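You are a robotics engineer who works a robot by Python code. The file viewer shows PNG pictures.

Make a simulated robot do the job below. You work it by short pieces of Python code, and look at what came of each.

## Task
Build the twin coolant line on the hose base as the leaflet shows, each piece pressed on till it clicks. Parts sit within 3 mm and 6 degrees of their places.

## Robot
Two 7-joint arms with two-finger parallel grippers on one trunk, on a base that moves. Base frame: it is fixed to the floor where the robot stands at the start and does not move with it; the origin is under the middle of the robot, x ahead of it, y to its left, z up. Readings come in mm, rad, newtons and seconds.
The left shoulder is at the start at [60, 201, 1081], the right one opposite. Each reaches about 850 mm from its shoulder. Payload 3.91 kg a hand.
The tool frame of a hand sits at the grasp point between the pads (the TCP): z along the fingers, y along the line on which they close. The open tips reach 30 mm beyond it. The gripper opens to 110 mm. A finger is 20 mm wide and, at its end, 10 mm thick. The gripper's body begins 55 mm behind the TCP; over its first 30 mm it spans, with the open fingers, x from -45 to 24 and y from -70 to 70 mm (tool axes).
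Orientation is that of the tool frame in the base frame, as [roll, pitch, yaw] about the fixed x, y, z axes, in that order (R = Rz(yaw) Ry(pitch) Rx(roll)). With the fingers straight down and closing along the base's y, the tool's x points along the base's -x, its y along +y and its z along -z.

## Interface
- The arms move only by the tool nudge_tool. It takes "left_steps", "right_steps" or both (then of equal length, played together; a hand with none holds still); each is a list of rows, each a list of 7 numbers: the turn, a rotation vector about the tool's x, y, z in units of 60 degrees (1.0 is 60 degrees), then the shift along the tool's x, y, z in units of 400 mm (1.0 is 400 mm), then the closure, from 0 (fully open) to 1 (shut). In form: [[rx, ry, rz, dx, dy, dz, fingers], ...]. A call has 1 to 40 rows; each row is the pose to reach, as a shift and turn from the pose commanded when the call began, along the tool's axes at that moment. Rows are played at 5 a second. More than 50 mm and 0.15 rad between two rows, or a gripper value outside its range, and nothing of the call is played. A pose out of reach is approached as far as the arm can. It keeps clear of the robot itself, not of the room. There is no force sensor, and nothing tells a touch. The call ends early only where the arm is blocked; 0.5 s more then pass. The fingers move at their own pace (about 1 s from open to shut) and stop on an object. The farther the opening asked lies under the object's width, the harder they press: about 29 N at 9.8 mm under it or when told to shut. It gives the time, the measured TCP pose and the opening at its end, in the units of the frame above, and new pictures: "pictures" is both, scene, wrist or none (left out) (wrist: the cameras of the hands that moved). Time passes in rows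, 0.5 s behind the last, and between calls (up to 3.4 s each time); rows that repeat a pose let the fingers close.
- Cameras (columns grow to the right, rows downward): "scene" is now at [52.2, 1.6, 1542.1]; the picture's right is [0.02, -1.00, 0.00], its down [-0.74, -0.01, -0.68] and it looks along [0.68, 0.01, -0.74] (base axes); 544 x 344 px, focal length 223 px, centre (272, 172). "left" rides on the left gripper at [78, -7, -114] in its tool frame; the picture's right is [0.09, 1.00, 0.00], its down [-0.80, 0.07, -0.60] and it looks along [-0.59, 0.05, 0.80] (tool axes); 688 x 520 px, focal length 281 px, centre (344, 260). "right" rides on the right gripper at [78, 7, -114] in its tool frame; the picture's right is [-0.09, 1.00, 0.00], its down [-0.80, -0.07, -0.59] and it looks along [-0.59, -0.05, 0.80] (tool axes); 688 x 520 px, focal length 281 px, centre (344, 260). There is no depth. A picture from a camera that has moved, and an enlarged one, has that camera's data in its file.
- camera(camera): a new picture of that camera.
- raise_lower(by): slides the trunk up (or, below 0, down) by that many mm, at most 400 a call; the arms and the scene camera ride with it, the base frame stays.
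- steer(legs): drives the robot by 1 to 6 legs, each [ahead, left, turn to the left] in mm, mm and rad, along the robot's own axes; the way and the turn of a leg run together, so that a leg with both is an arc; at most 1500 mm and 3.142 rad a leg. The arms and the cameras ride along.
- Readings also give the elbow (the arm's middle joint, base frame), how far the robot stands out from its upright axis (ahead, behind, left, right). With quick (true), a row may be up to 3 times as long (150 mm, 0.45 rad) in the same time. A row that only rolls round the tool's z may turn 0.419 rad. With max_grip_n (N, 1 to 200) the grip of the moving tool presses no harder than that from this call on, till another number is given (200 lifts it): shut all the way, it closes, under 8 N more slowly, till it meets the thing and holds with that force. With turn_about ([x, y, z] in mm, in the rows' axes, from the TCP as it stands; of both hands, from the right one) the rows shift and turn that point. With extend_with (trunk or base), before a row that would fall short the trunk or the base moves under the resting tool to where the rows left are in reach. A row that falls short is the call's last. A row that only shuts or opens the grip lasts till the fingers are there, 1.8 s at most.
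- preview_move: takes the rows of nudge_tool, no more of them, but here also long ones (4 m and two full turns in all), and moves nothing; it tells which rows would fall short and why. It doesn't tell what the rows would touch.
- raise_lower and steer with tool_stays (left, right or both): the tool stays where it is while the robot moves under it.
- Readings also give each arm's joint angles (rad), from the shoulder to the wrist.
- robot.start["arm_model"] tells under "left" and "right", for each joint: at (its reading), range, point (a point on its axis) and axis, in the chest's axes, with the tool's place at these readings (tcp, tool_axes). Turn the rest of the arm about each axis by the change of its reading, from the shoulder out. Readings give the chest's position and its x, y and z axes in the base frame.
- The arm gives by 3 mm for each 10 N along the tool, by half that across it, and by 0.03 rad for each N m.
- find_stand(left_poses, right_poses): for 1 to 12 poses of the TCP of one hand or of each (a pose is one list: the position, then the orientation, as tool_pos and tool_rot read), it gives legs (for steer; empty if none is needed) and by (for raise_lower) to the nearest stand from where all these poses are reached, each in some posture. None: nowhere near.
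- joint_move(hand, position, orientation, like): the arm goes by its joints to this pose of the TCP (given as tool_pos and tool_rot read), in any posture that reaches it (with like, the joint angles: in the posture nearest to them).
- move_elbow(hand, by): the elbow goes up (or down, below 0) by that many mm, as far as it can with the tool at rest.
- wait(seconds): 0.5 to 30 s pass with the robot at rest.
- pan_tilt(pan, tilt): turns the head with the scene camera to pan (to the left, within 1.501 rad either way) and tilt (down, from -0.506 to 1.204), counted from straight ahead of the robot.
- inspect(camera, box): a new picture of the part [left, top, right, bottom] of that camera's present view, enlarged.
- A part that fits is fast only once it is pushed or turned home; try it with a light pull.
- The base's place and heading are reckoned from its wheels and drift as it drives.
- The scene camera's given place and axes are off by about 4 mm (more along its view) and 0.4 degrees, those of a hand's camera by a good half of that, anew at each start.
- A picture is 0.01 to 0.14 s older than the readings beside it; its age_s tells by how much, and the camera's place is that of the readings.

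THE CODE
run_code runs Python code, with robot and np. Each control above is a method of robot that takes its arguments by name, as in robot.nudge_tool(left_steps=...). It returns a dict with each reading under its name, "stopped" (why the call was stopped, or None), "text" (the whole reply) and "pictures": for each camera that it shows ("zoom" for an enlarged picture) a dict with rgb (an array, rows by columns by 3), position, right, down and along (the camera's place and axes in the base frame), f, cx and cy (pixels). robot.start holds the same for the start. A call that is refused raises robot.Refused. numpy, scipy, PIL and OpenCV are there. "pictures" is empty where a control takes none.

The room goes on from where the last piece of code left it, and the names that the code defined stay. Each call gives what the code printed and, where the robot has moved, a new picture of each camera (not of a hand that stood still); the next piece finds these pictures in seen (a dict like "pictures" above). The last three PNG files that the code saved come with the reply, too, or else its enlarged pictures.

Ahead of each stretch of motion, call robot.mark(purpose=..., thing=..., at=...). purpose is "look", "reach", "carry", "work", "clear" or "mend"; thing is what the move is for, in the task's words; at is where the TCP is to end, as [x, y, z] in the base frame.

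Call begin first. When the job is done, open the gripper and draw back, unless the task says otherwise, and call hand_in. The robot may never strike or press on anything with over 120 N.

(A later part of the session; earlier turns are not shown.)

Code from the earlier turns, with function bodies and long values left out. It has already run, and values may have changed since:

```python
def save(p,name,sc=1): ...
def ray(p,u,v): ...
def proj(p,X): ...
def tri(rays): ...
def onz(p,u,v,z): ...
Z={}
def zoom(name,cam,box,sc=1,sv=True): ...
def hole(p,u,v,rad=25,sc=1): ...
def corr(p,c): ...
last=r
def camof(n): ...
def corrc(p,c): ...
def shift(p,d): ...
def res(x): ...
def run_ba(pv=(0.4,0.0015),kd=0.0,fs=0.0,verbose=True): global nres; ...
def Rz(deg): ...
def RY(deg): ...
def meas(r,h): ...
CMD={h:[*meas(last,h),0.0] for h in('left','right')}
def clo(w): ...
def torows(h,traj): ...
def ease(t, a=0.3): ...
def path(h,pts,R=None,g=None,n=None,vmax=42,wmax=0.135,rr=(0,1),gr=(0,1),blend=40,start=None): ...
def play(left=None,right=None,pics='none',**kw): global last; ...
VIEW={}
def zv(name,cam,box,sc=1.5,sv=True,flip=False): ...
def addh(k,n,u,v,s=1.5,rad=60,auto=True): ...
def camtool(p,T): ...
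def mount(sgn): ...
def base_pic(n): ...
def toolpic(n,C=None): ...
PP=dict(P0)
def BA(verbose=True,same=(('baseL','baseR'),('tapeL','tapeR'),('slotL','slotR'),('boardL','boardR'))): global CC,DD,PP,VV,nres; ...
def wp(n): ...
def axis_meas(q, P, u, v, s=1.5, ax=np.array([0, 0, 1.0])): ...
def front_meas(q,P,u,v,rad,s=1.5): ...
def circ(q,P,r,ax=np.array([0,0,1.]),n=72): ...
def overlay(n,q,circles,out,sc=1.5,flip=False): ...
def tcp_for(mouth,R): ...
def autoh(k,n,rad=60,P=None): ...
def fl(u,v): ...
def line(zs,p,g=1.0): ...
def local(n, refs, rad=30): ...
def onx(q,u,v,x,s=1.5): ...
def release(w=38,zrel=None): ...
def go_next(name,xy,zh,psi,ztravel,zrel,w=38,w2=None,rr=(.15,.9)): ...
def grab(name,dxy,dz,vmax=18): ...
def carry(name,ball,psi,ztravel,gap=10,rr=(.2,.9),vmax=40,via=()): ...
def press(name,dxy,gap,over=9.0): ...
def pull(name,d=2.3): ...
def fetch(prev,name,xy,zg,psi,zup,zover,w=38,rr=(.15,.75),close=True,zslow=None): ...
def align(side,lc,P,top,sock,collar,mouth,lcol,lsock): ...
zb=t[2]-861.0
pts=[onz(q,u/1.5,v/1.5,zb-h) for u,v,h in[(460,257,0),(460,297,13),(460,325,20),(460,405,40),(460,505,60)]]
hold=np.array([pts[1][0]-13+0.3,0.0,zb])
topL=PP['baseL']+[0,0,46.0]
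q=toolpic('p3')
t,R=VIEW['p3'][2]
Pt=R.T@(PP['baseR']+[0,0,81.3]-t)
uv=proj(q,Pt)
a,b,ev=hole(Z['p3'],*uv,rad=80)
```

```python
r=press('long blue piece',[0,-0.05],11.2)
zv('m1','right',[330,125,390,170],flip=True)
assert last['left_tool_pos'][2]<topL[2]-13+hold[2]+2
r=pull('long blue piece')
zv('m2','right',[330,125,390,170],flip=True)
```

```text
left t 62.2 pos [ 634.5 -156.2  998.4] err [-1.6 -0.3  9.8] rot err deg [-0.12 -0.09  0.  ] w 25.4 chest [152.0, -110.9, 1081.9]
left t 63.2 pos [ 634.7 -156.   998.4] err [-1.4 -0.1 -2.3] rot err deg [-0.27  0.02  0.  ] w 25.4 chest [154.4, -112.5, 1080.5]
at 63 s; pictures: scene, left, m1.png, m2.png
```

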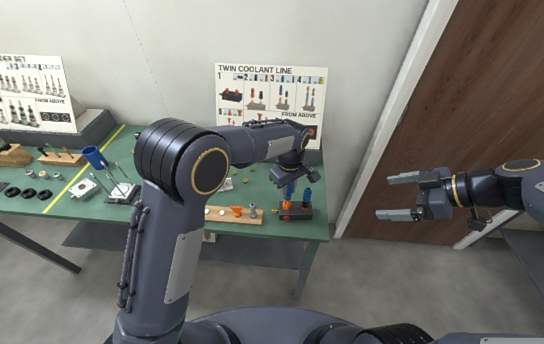

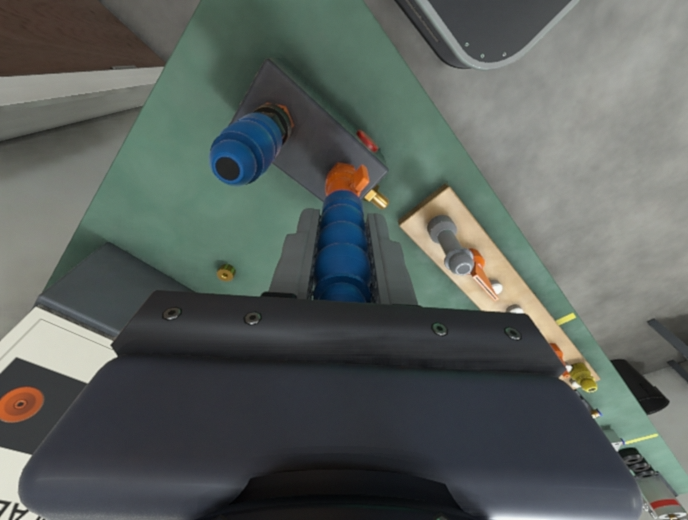

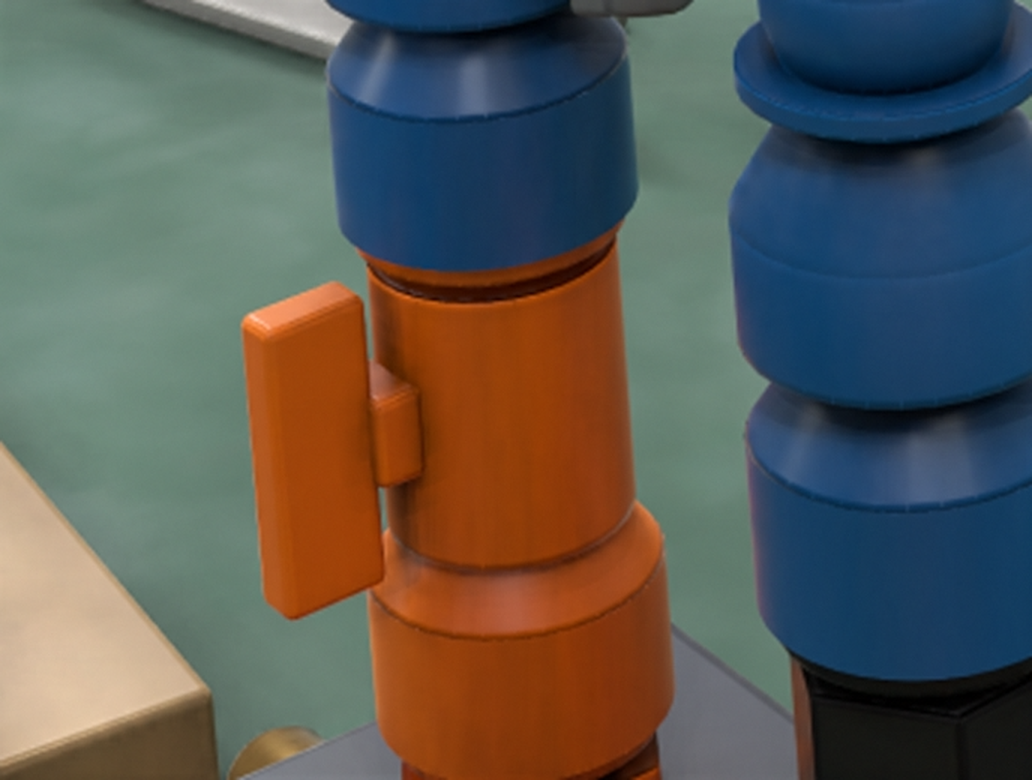

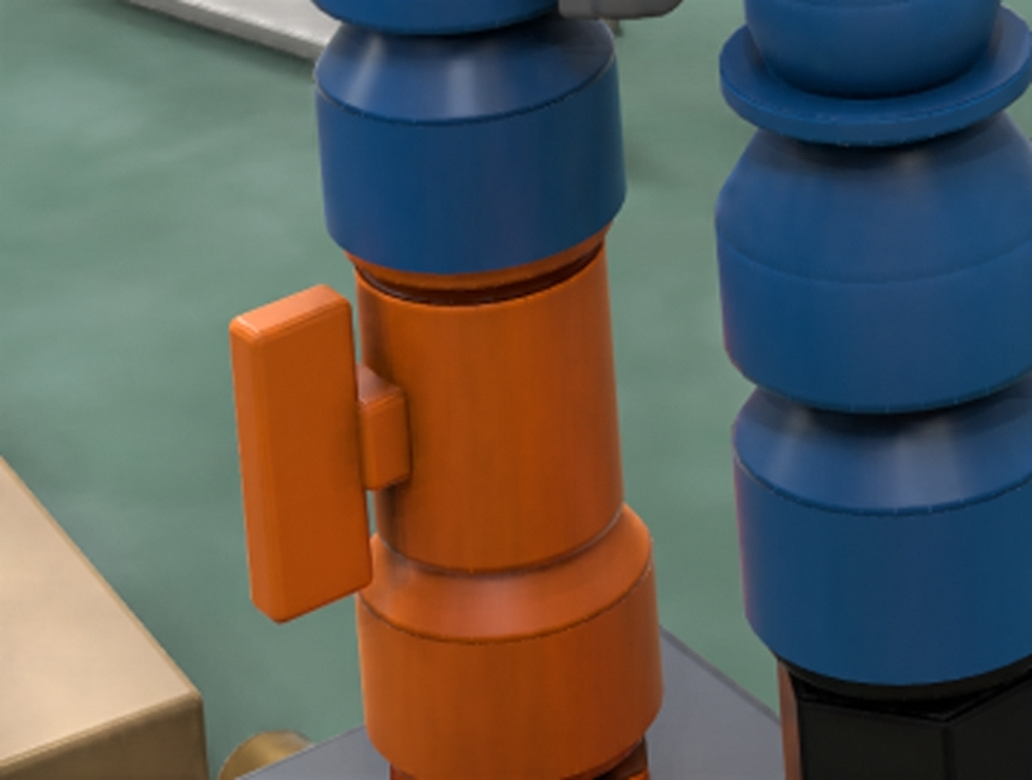

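```python
OFF=np.array([-0.7,-0.3,1.1])
r=fetch('long blue piece','grey tube',PP['grey'][:2],894.0,36.3,1098,1078,w=38)
zv('q1','left',[255,165,445,309])
zv('q2','right',[270,110,430,231],flip=True)
```

```text
left t 64.3 pos [ 635.9 -155.9  999.7] err [-0.2  0.   2.3] rot err deg [-0.15 -0.04  0.06] w 38.6 chest [154.1, -112.1, 1080.8]
22 [[632.0, -133.0, 1094.0], [625.0, -95.0, 1087.0], [619.0, -57.0, 1080.0], [616.0, -42.0, 1046.0], [616.0, -42.0, 1027.0], [616.0, -42.0, 1008.0], [616.0, -42.0, 990.0], [616.0, -42.0, 973.0], [616.0, -42.0, 958.0], [616.0, -42.0, 944.0], [616.0, -42.0, 931.0], [616.0, -42.0, 919.0], [616.0, -42.0, 910.0], [616.0, -42.0, 902.0], [616.0, -42.0, 896.0], [616.0, -42.0, 893.0], [616.0, -42.0, 893.0], [616.0, -42.0, 893.0]]
left t 69.3 pos [615.7 -42.6 893.5] err [-0.6 -0.2  0.6] rot err deg [-0.06  0.03  0.06] w 25.0 chest [153.1, -112.5, 1082.2]
at 69 s; pictures: scene, left, q1.png, q2.png
```

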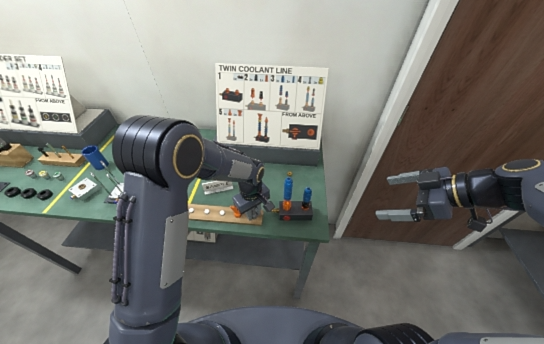

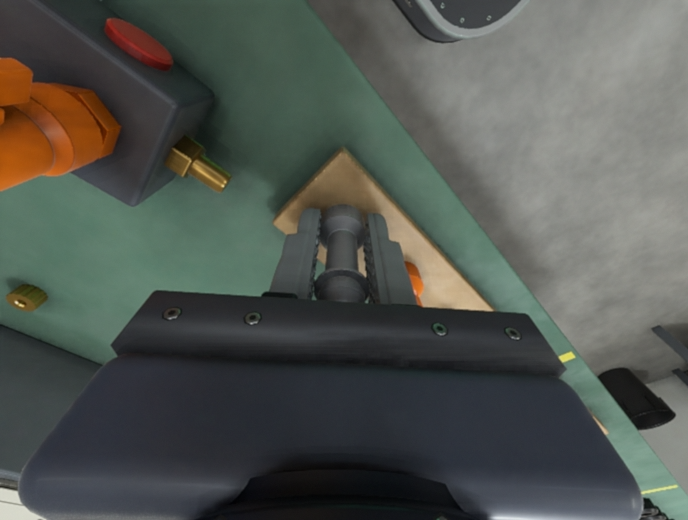

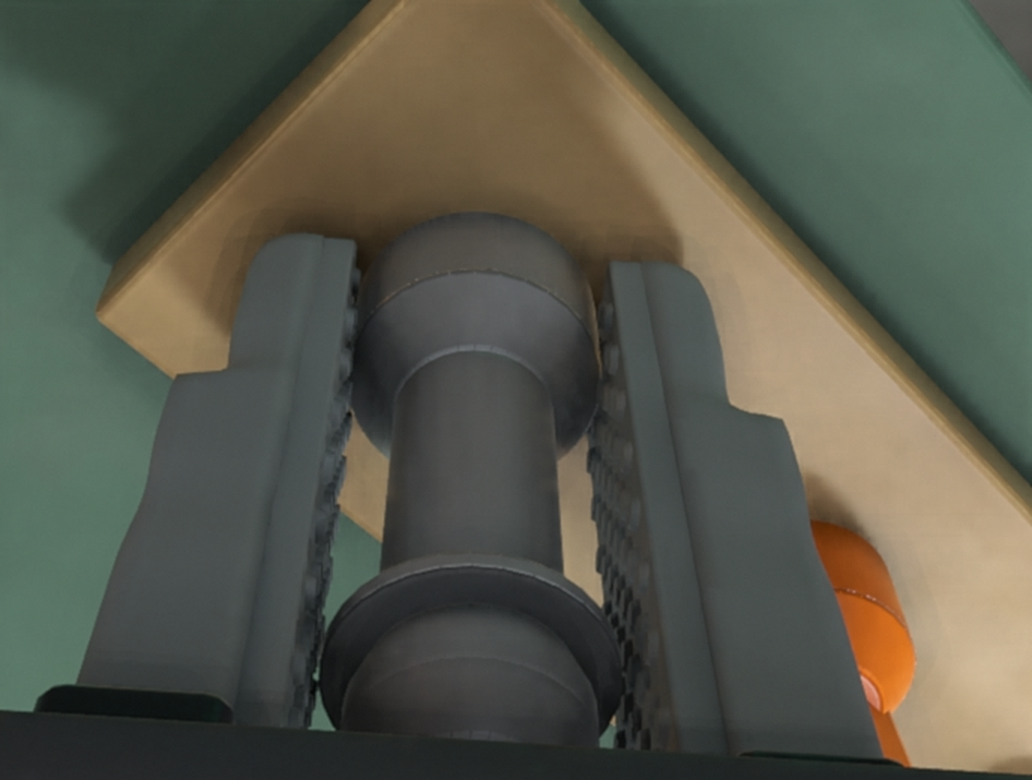

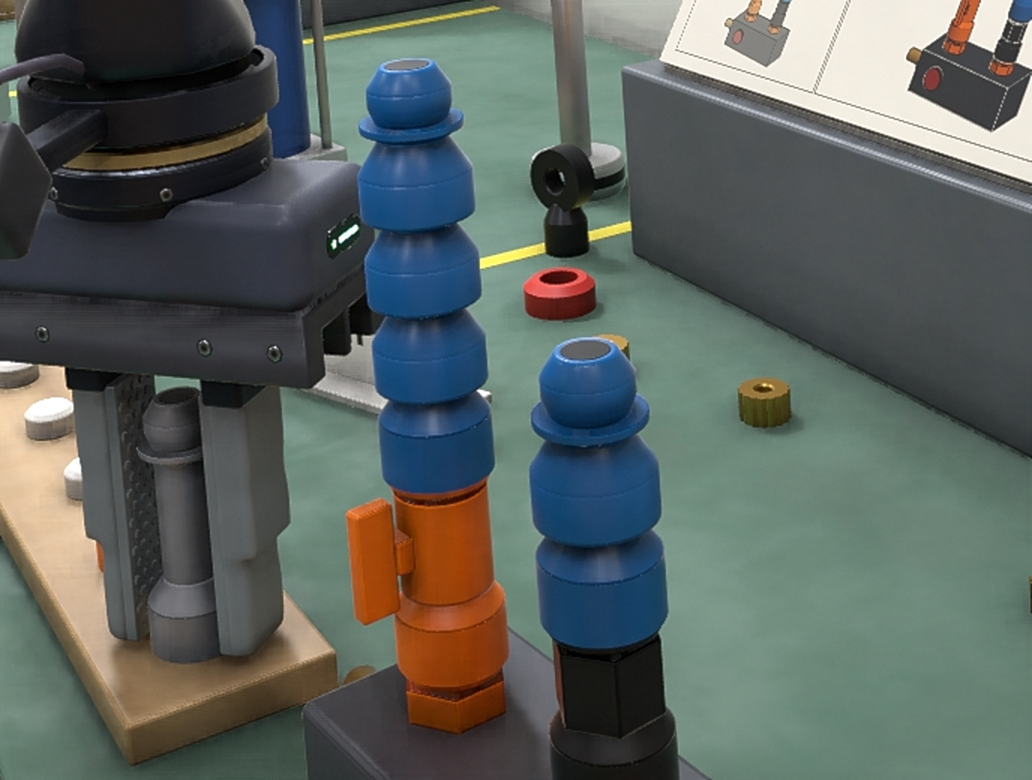

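```python
q=toolpic('q1');t,R=VIEW['q1'][2];zb=32.8
pts=[onz(q,u/1.5,v/1.5,zb-h) for u,v,h in[(478,211,0),(478,269,13),(472,562,72-13.2)]];print(zb,np.round(pts,1))
hold=np.array([pts[1][0]-13+0.3,0.0,zb]);print(hold)
q=wp('q2');q=dict(q);topR=PP['baseR']+[0,0,81.2];e=np.array(fl(583,350))/1.5-proj(q,topR);q['cx']+=e[0];q['cy']+=e[1];print(e)
print('long top',axis_meas(q,PP['baseL'],*fl(407,65)),'short top',axis_meas(q,PP['baseR'],*fl(583,350)),[axis_meas(q,PP['baseL'],*fl(*p)) for p in[(397,650),(508,645)]],[axis_meas(q,PP['baseR'],*fl(*p)) for p in[(551,750),(678,750)]])
r=carry('grey tube',topR,36.3,(1096,1098))
zv('t1','left',[255,130,445,274])
zv('t2','right',[280,135,375,207],flip=True)
```

```text
32.8 [[ 12.5  -0.8  32.8]
 [ 12.4  -0.8  19.8]
 [ 11.7  -1.  -26. ]]
[-0.2841  0.     32.8   ]
[ 3.3577 -0.2749]
long top (np.float64(129.4), np.float64(0.6)) short top (np.float64(81.2), np.float64(-0.0)) [(np.float64(-9.4), np.float64(-11.9)), (np.float64(-11.3), np.float64(14.1))] [(np.float64(-3.1), np.float64(-11.9)), (np.float64(-4.8), np.float64(14.1))]
16
left t 72.8 pos [ 637.  -219.5 1038.5] err [0.1 0.7 1.8] rot err deg [-0.06  0.03  0.06] w 25.0 chest [153.1, -113.0, 1082.2]
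at 73 s; pictures: scene, left, t1.png, t2.png
```

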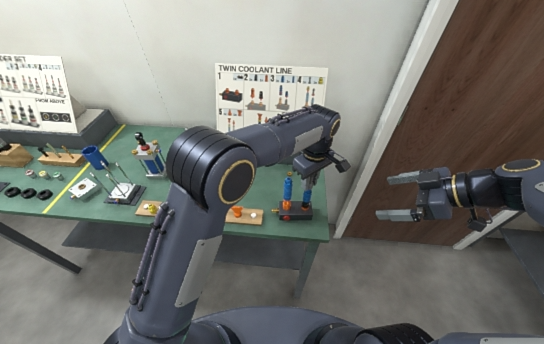

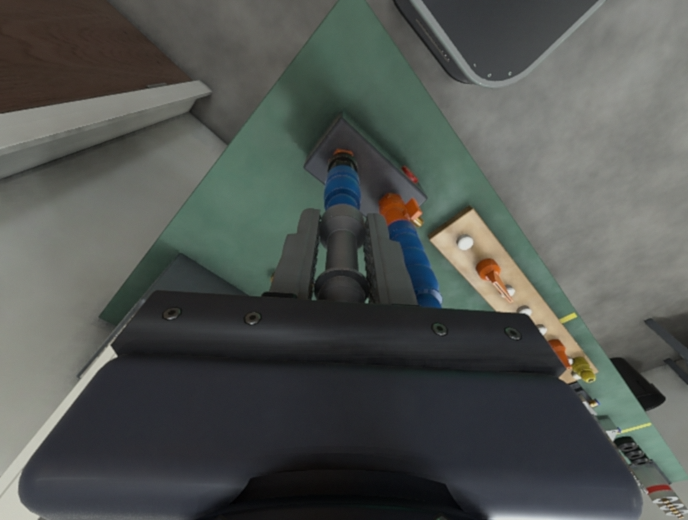

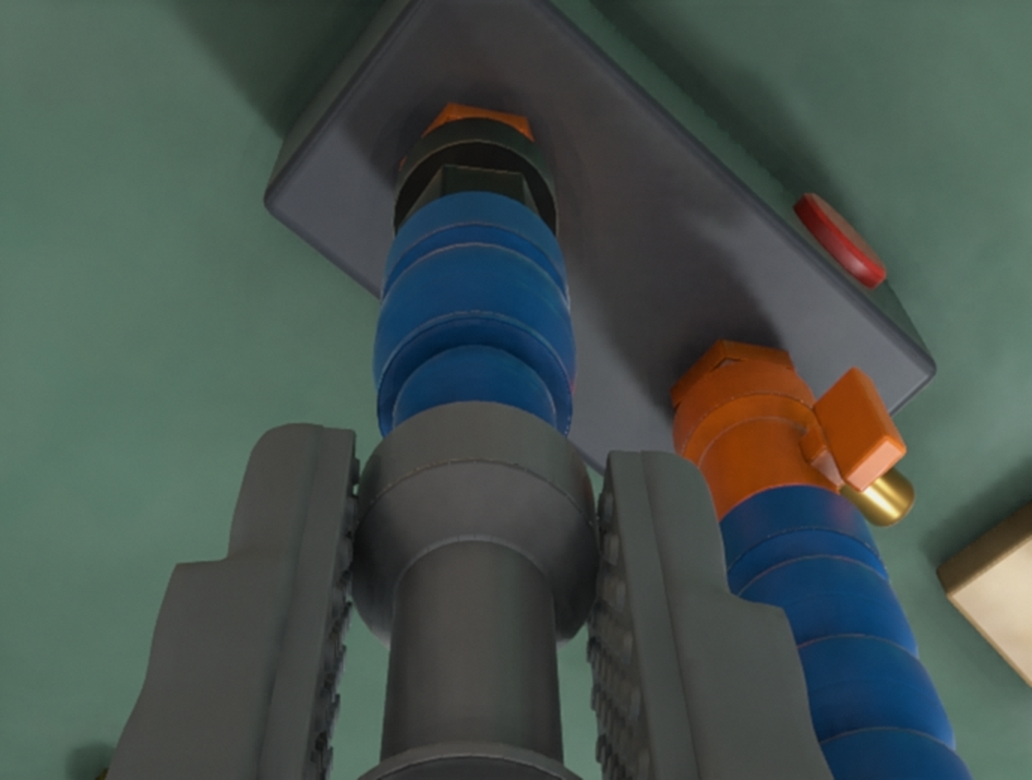

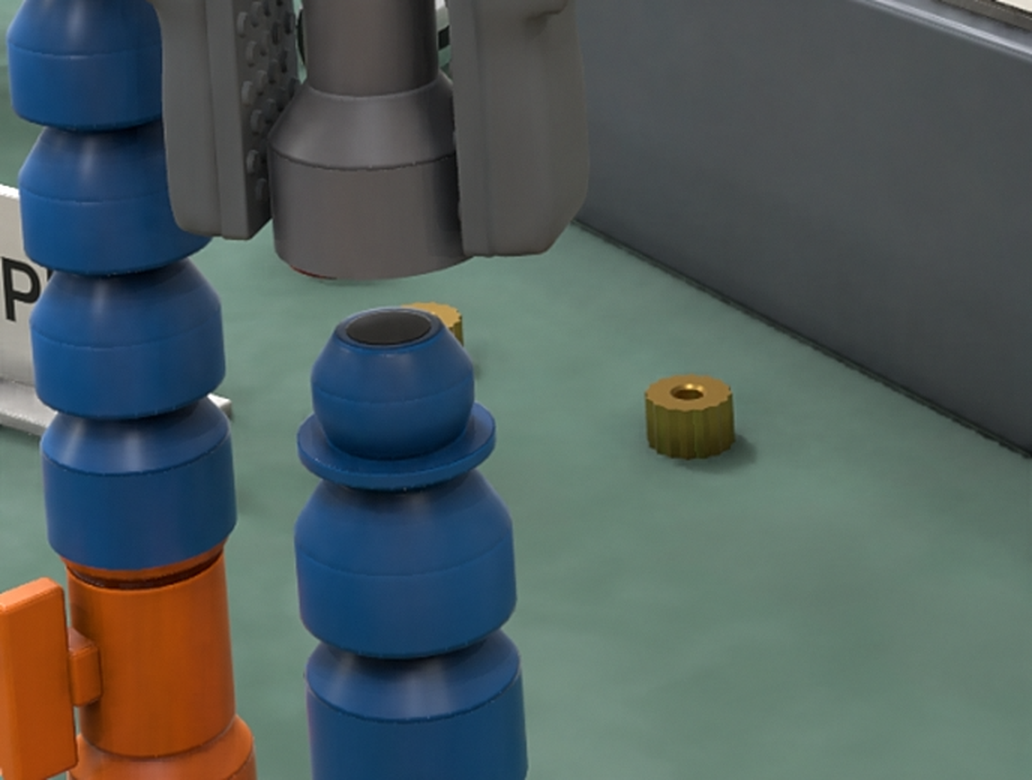

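```python
dx=align('t2','t1',topR,(389,327),[(270,155),(275,245)],[(297,440),(495,432)],(380,279),[(376,400),(573,405)],None)
q=toolpic('t1');t,R=VIEW['t1'][2];Pt=R.T@(PP['baseR']-t);ax=R.T@np.array([0,0,1.])
print([np.array(axis_meas(q,Pt,*p,ax=ax)).tolist() for p in[(394,215),(558,215),(374,365),(576,370)]])
zv('t3','right',[290,80,410,230],flip=True)
def edges(n,q,P,zs,rad):
    # lateral centre of the silhouette at given heights, by the strongest colour edge near the expected outline
    from scipy.ndimage import map_coordinates,gaussian_filter
    g=gaussian_filter(Z[n]['rgb'].astype(float),(0.7,0.7,0));out=[]
    d=(P-q['position'])[:2];d/=np.linalg.norm(d);nn=np.array([d[1],-d[0],0])
    for z,r_ in zip(zs,rad):
        e=[]
        for sg in(-1,1):
            s=np.arange(-2.5,2.51,.05);prof=0
            for dz in(-1.5,0,1.5):
                uv=proj(q,P+np.array([0,0,z+dz])+np.outer(sg*r_+s,nn))-0.5
                prof=prof+np.stack([map_coordinates(g[...,c],[uv[:,1],uv[:,0]],order=1) for c in range(3)],1)
            gr=np.linalg.norm(np.gradient(prof,axis=0),axis=1);w=np.clip(gr-gr.max()*.6,0,None);e.append((s*w).sum()/w.sum())
        out.append([z,e[0],e[1],np.mean(e)])
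    return np.round(out,2)
q=wp('t3')
print(edges('t3',q,PP['baseR'],[-6,31.5,50],[13]*3))
print(edges('t3',q,PP['baseL'],[-6,40,58,78],[13]*4))
```

```text
shift [2.4 1. ] socket [[22.3, -12.8], [11.2, -12.9]] collar [[-13.1, -11.9], [-13.7, 11.9]] gap 11.1
ball in tool (pred) [ 1.6 -1.3 43.9] collar [[8.5, -10.9], [7.2, 12.8]] ball y in tool -0.38 side offset 0.15
pred [-0.72 -2.18] corr [-1.18 -1.5 ]
[[7.3, 11.9], [6.9, -13.6], [63.1, 11.7], [64.5, -13.6]]
[[-6.   -0.16 -0.05 -0.1 ]
 [31.5  -0.25 -0.21 -0.23]
 [50.   -0.44 -0.27 -0.36]]
[[-6.   -0.05 -0.04 -0.05]
 [40.   -0.18 -0.24 -0.21]
 [58.   -0.24 -0.29 -0.27]
 [78.   -0.45  0.61  0.08]]
at 73 s; pictures: o.png, t3.png
```

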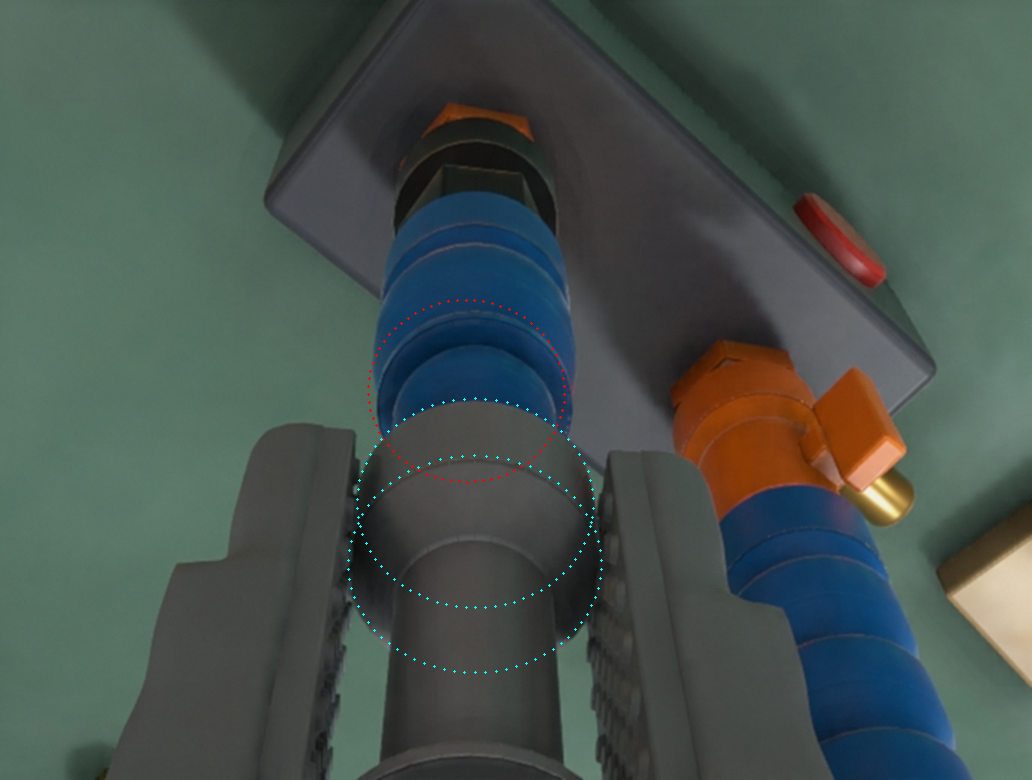

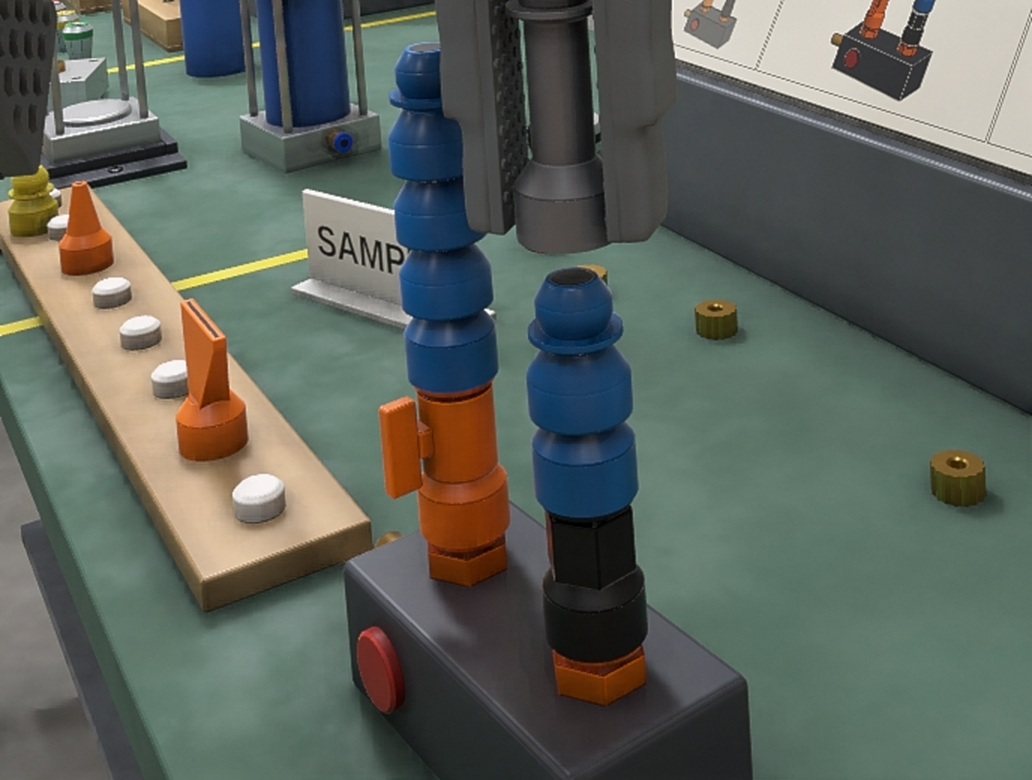

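```python
r=press('grey tube',[-0.45,-0.6],11.1)
zv('m1','right',[305,150,365,195],flip=True)
assert last['left_tool_pos'][2]<topR[2]-13+hold[2]+2
r=pull('grey tube')
zv('m2','right',[305,150,365,195],flip=True)
```

```text
left t 75.4 pos [ 636.2 -220.5 1014. ] err [-0.2  0.3 10.4] rot err deg [-0.34 -0.18  0.23] w 25.0 chest [152.1, -111.9, 1080.3]
left t 76.5 pos [ 635.4 -221.  1018.2] err [-1.  -0.2  1.9] rot err deg [-0.36 -0.05  0.17] w 25.0 chest [152.3, -112.2, 1079.7]
at 76 s; pictures: scene, left, m1.png, m2.png
```

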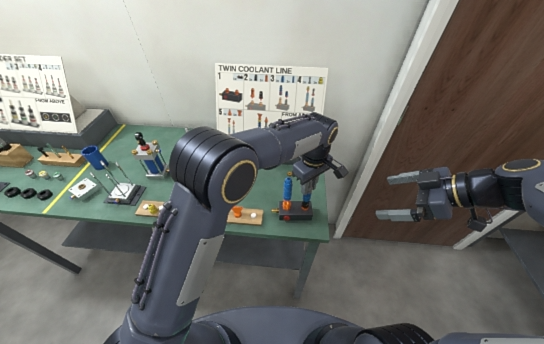

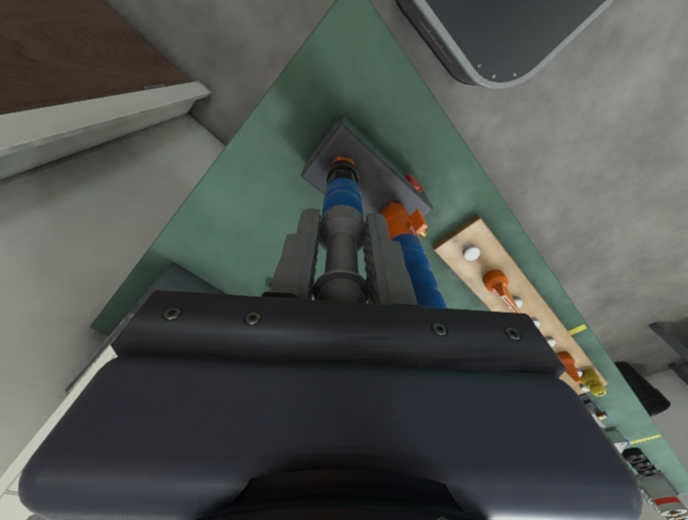

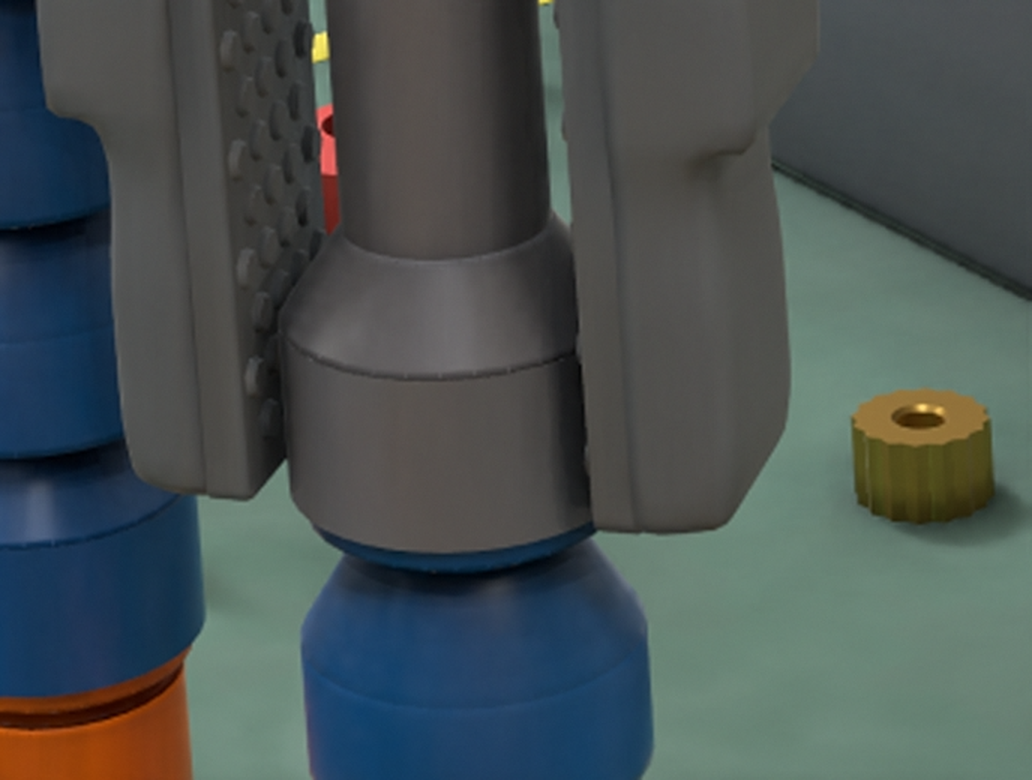

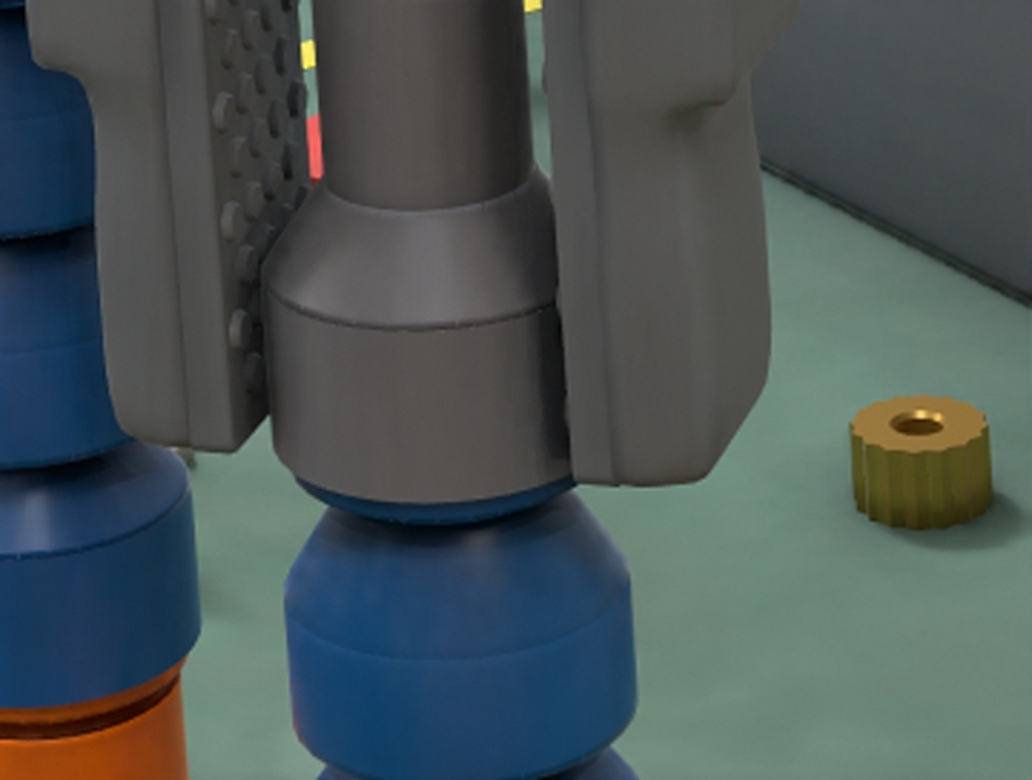

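```python
zv('u1','right',[290,80,410,200],flip=True)
zv('u2','right',[305,90,365,145],flip=True)
zv('u3','scene',[270,175,330,225],2)
```

```text
at 76 s; pictures: u1.png, u2.png, u3.png
```

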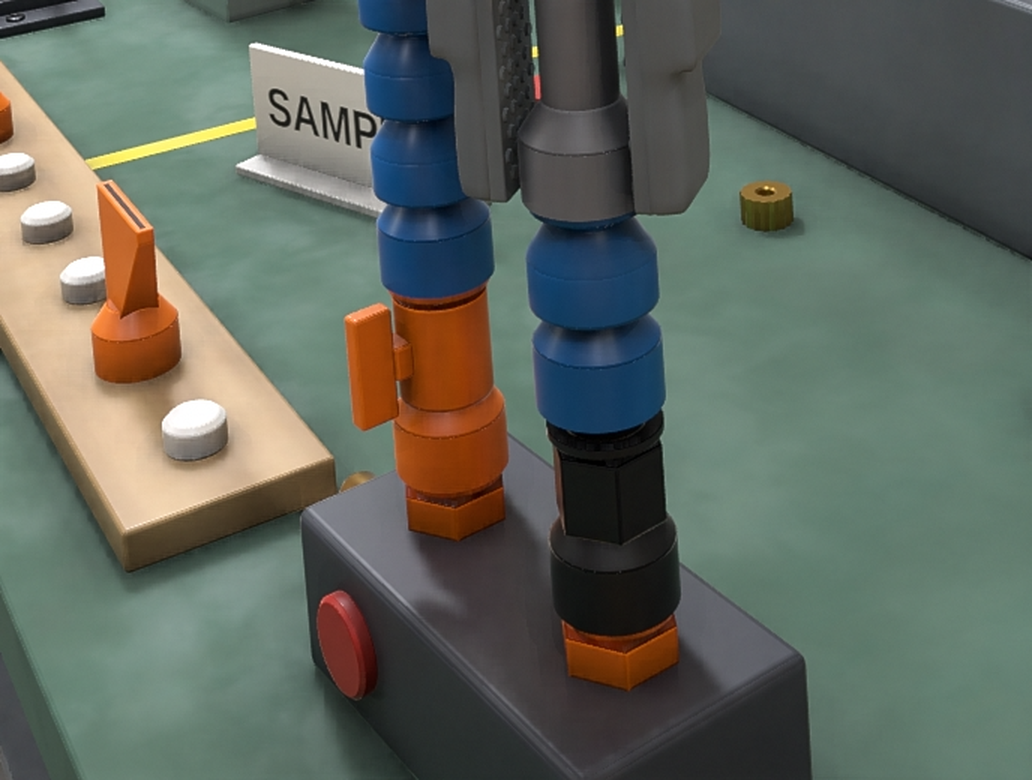

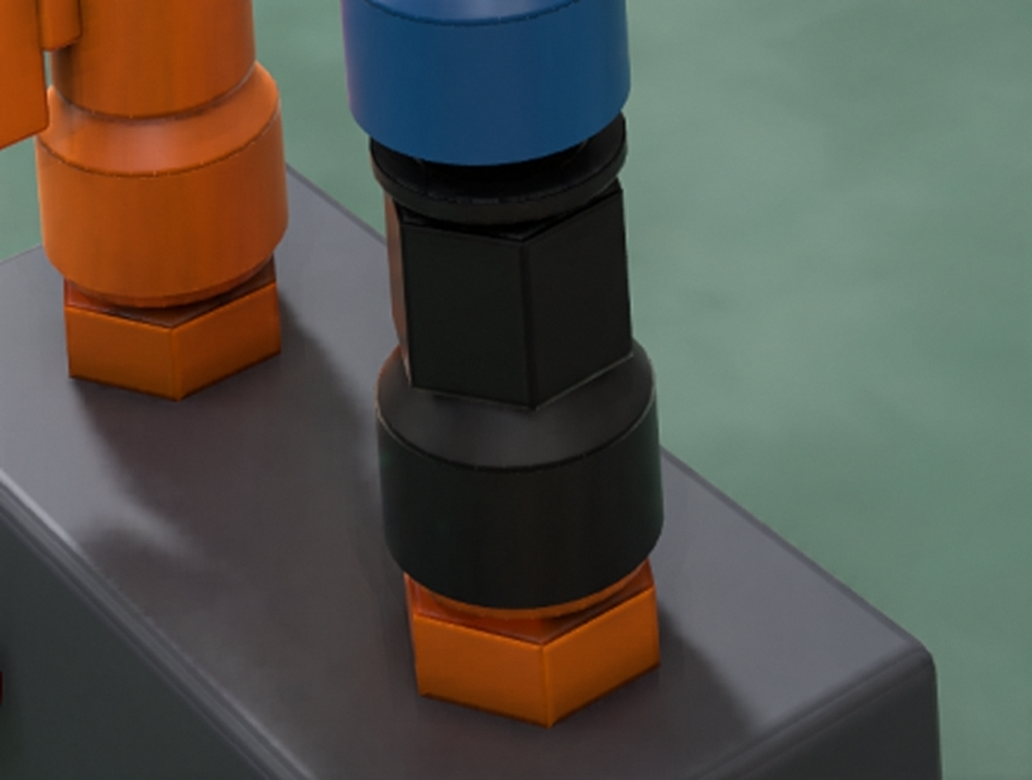

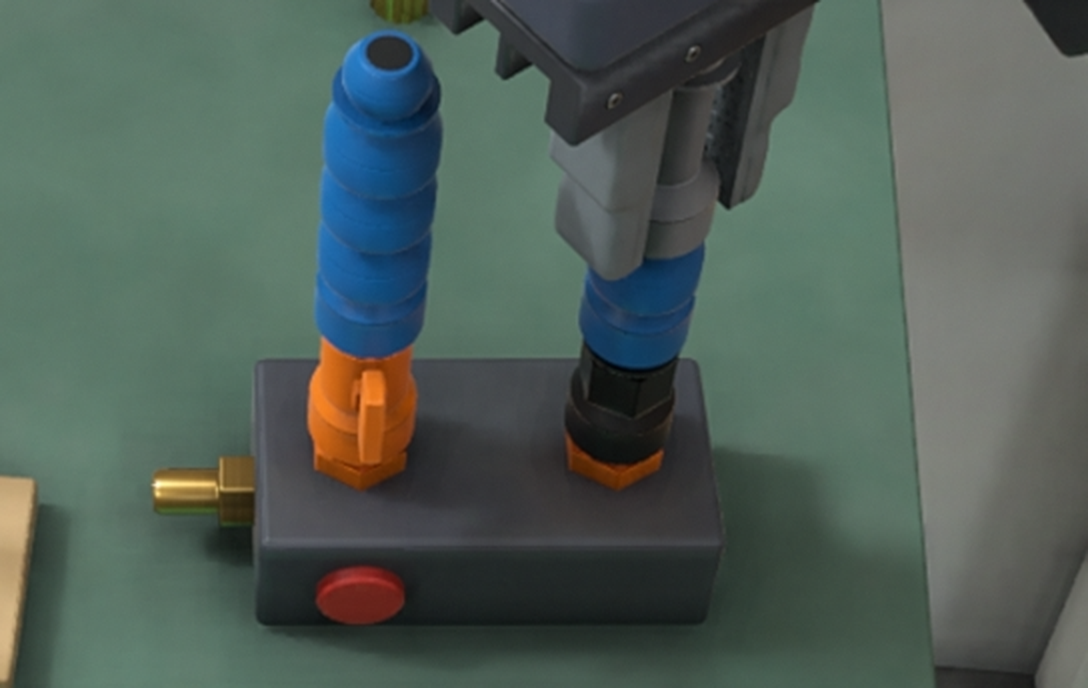

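```python
zv('u4','right',[295,95,385,195],sv=False)
zv('u5','left',[300,140,390,240])
P=PP['baseR']
print('side\n',edges('u4',wp('u4'),P,[-6,35.5,54,79],[13]*4))
print('scene\n',edges('u3',wp('u3'),P,[-6,35.5,54],[13]*3))
t,R=VIEW['u5'][2];q=dict(toolpic('u5'));q['position']=t+R@q['position']
for k in('right','down','along'): q[k]=R@q[k]
print('left\n',edges('u5',q,P,[-2,36,54],[13]*3))
```

```text
side
 [[-6.   -1.01 -0.85 -0.93]
 [35.5  -1.65 -1.44 -1.54]
 [54.   -1.76 -1.49 -1.63]
 [79.   -1.94 -2.42 -2.18]]
scene
 [[-6.    0.44 -0.92 -0.24]
 [35.5  -0.42 -1.01 -0.72]
 [54.   -0.59 -0.76 -0.67]]
left
 [[-2.   -0.21 -0.23 -0.22]
 [36.   -0.97 -0.83 -0.9 ]
 [54.   -1.25 -0.57 -0.91]]
at 76 s; pictures: u5.png
```

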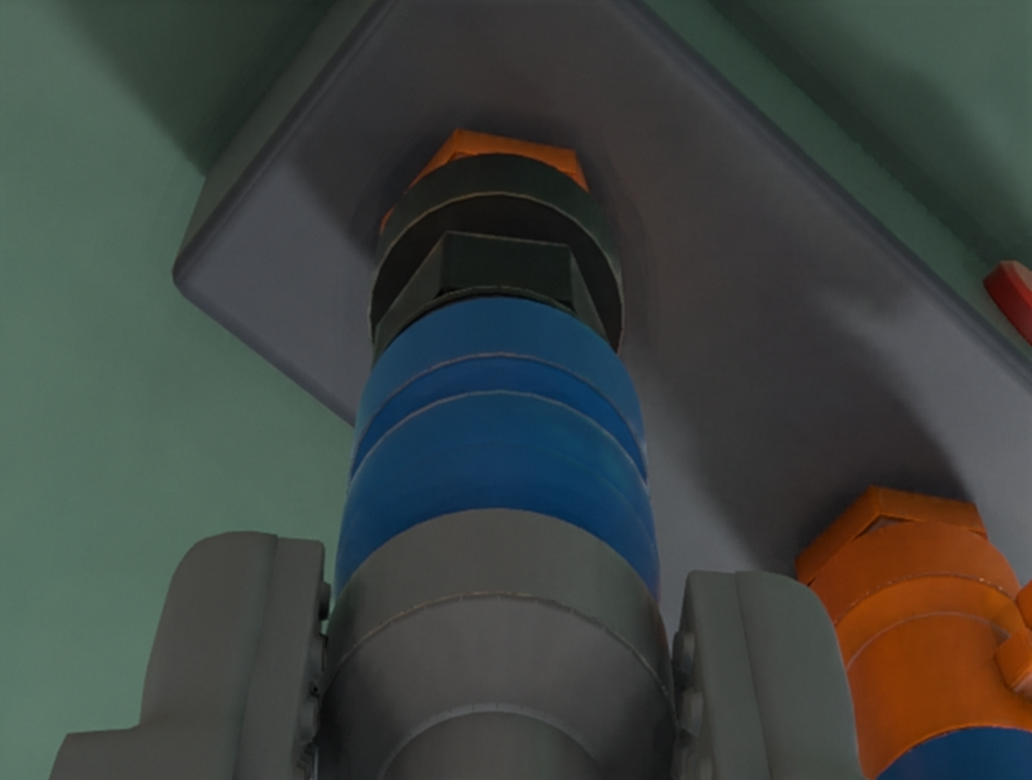

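```python
p,Rc,_=CMD['left']
robot.mark(purpose='mend',thing='short blue piece with the grey tube, lifted clear of the black piece',at=[635.7,-221.5,1033])
r=play([(p+d,Rc,1.0) for d in np.array([[0.1,-0.2,4],[0.25,-0.55,10],[0.25,-0.55,14],[0.25,-0.55,15]])])
def check(P,zs_side,zs_left,box):
    zv('u4','right',box,flip=True);zv('u5','left',[300,140,390,240])
    print('side\n',edges('u4',wp('u4'),P,zs_side,[13]*len(zs_side)))
    t,R=VIEW['u5'][2];q=dict(toolpic('u5'));q['position']=t+R@q['position']
    for k in('right','down','along'): q[k]=R@q[k]
    print('left\n',edges('u5',q,P,zs_left,[13]*len(zs_left)));return q
q=check(PP['baseR'],[-6,50.5,69,94],[-2,51,69],[295,95,385,195])
```

```text
left t 77.4 pos [ 636.5 -221.3 1033.4] err [-0.2  0.1  2.1] rot err deg [-0.07  0.16  0.12] w 25.0 chest [152.3, -112.1, 1079.7]
side
 [[-6.   -0.41 -0.23 -0.32]
 [50.5  -1.07 -0.82 -0.95]
 [69.   -1.03 -0.77 -0.9 ]
 [94.   -1.13 -1.34 -1.23]]
left
 [[-2.    0.27  0.07  0.17]
 [51.   -0.17 -0.45 -0.31]
 [69.   -0.44 -0.06 -0.25]]
at 77 s; pictures: scene, left, u4.png, u5.png
```

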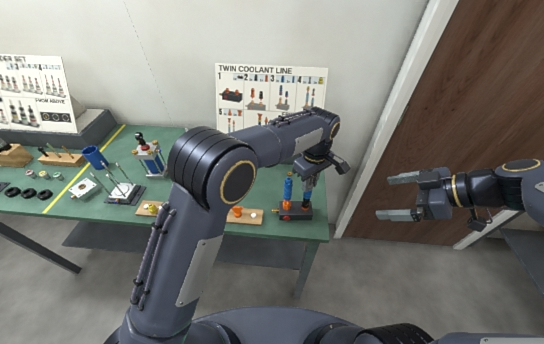

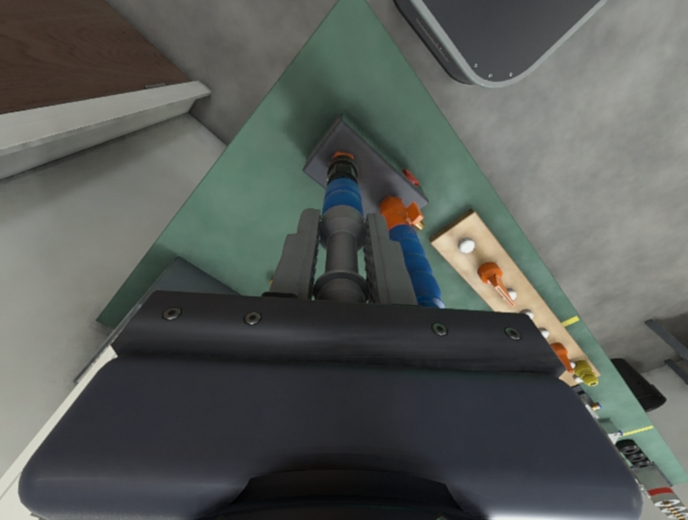

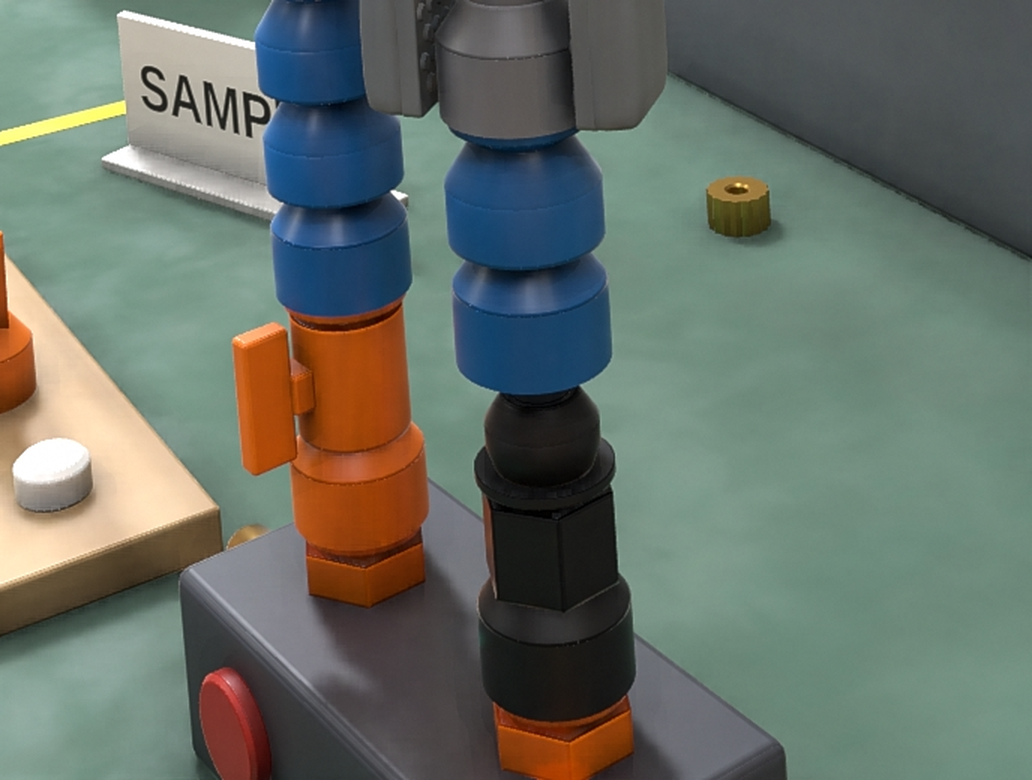

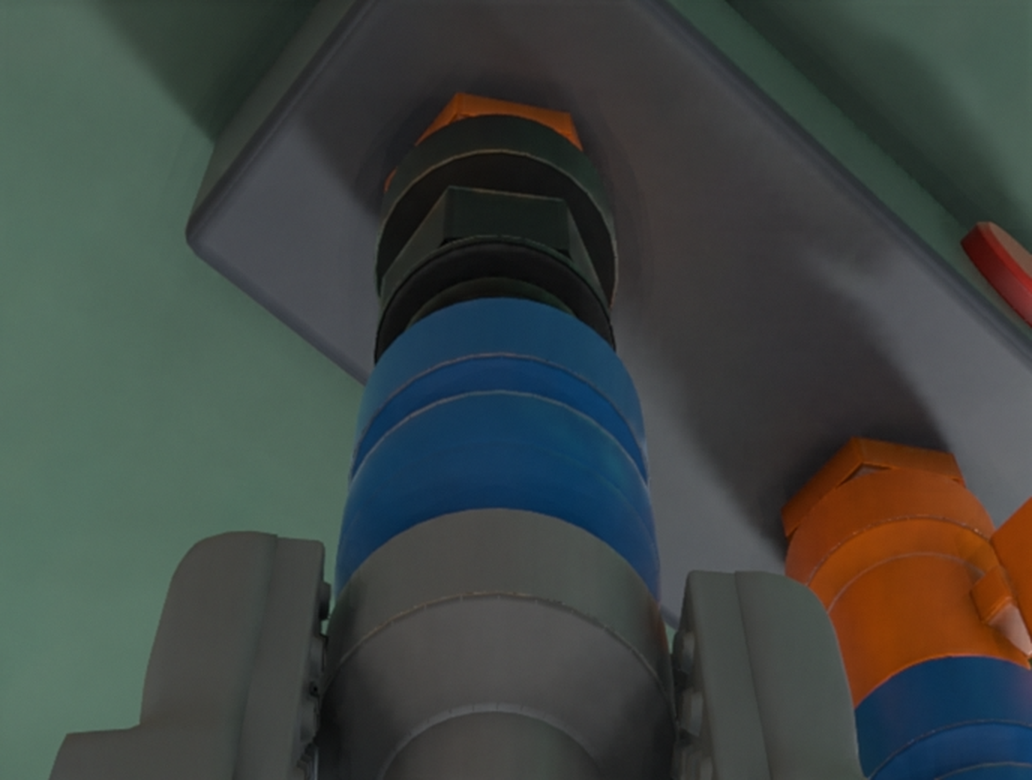

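```python
zh=CMD['left'][0][2]
r=press('short blue piece with the grey tube',[0.25,-0.35],6.2,over=10.5)
zv('u6','right',[305,110,365,160],flip=True)
zv('u5','left',[300,140,390,240])
print(zh,CMD['left'][0])
```

```text
left t 79.7 pos [ 635.  -222.  1014.1] err [-1.9 -0.3 12.5] rot err deg [-0.33 -0.1   0.12] w 25.0 chest [153.0, -111.7, 1081.8]
1031.3 [ 636.9093 -221.7252 1001.6   ]
at 80 s; pictures: scene, left, u6.png, u5.png
```

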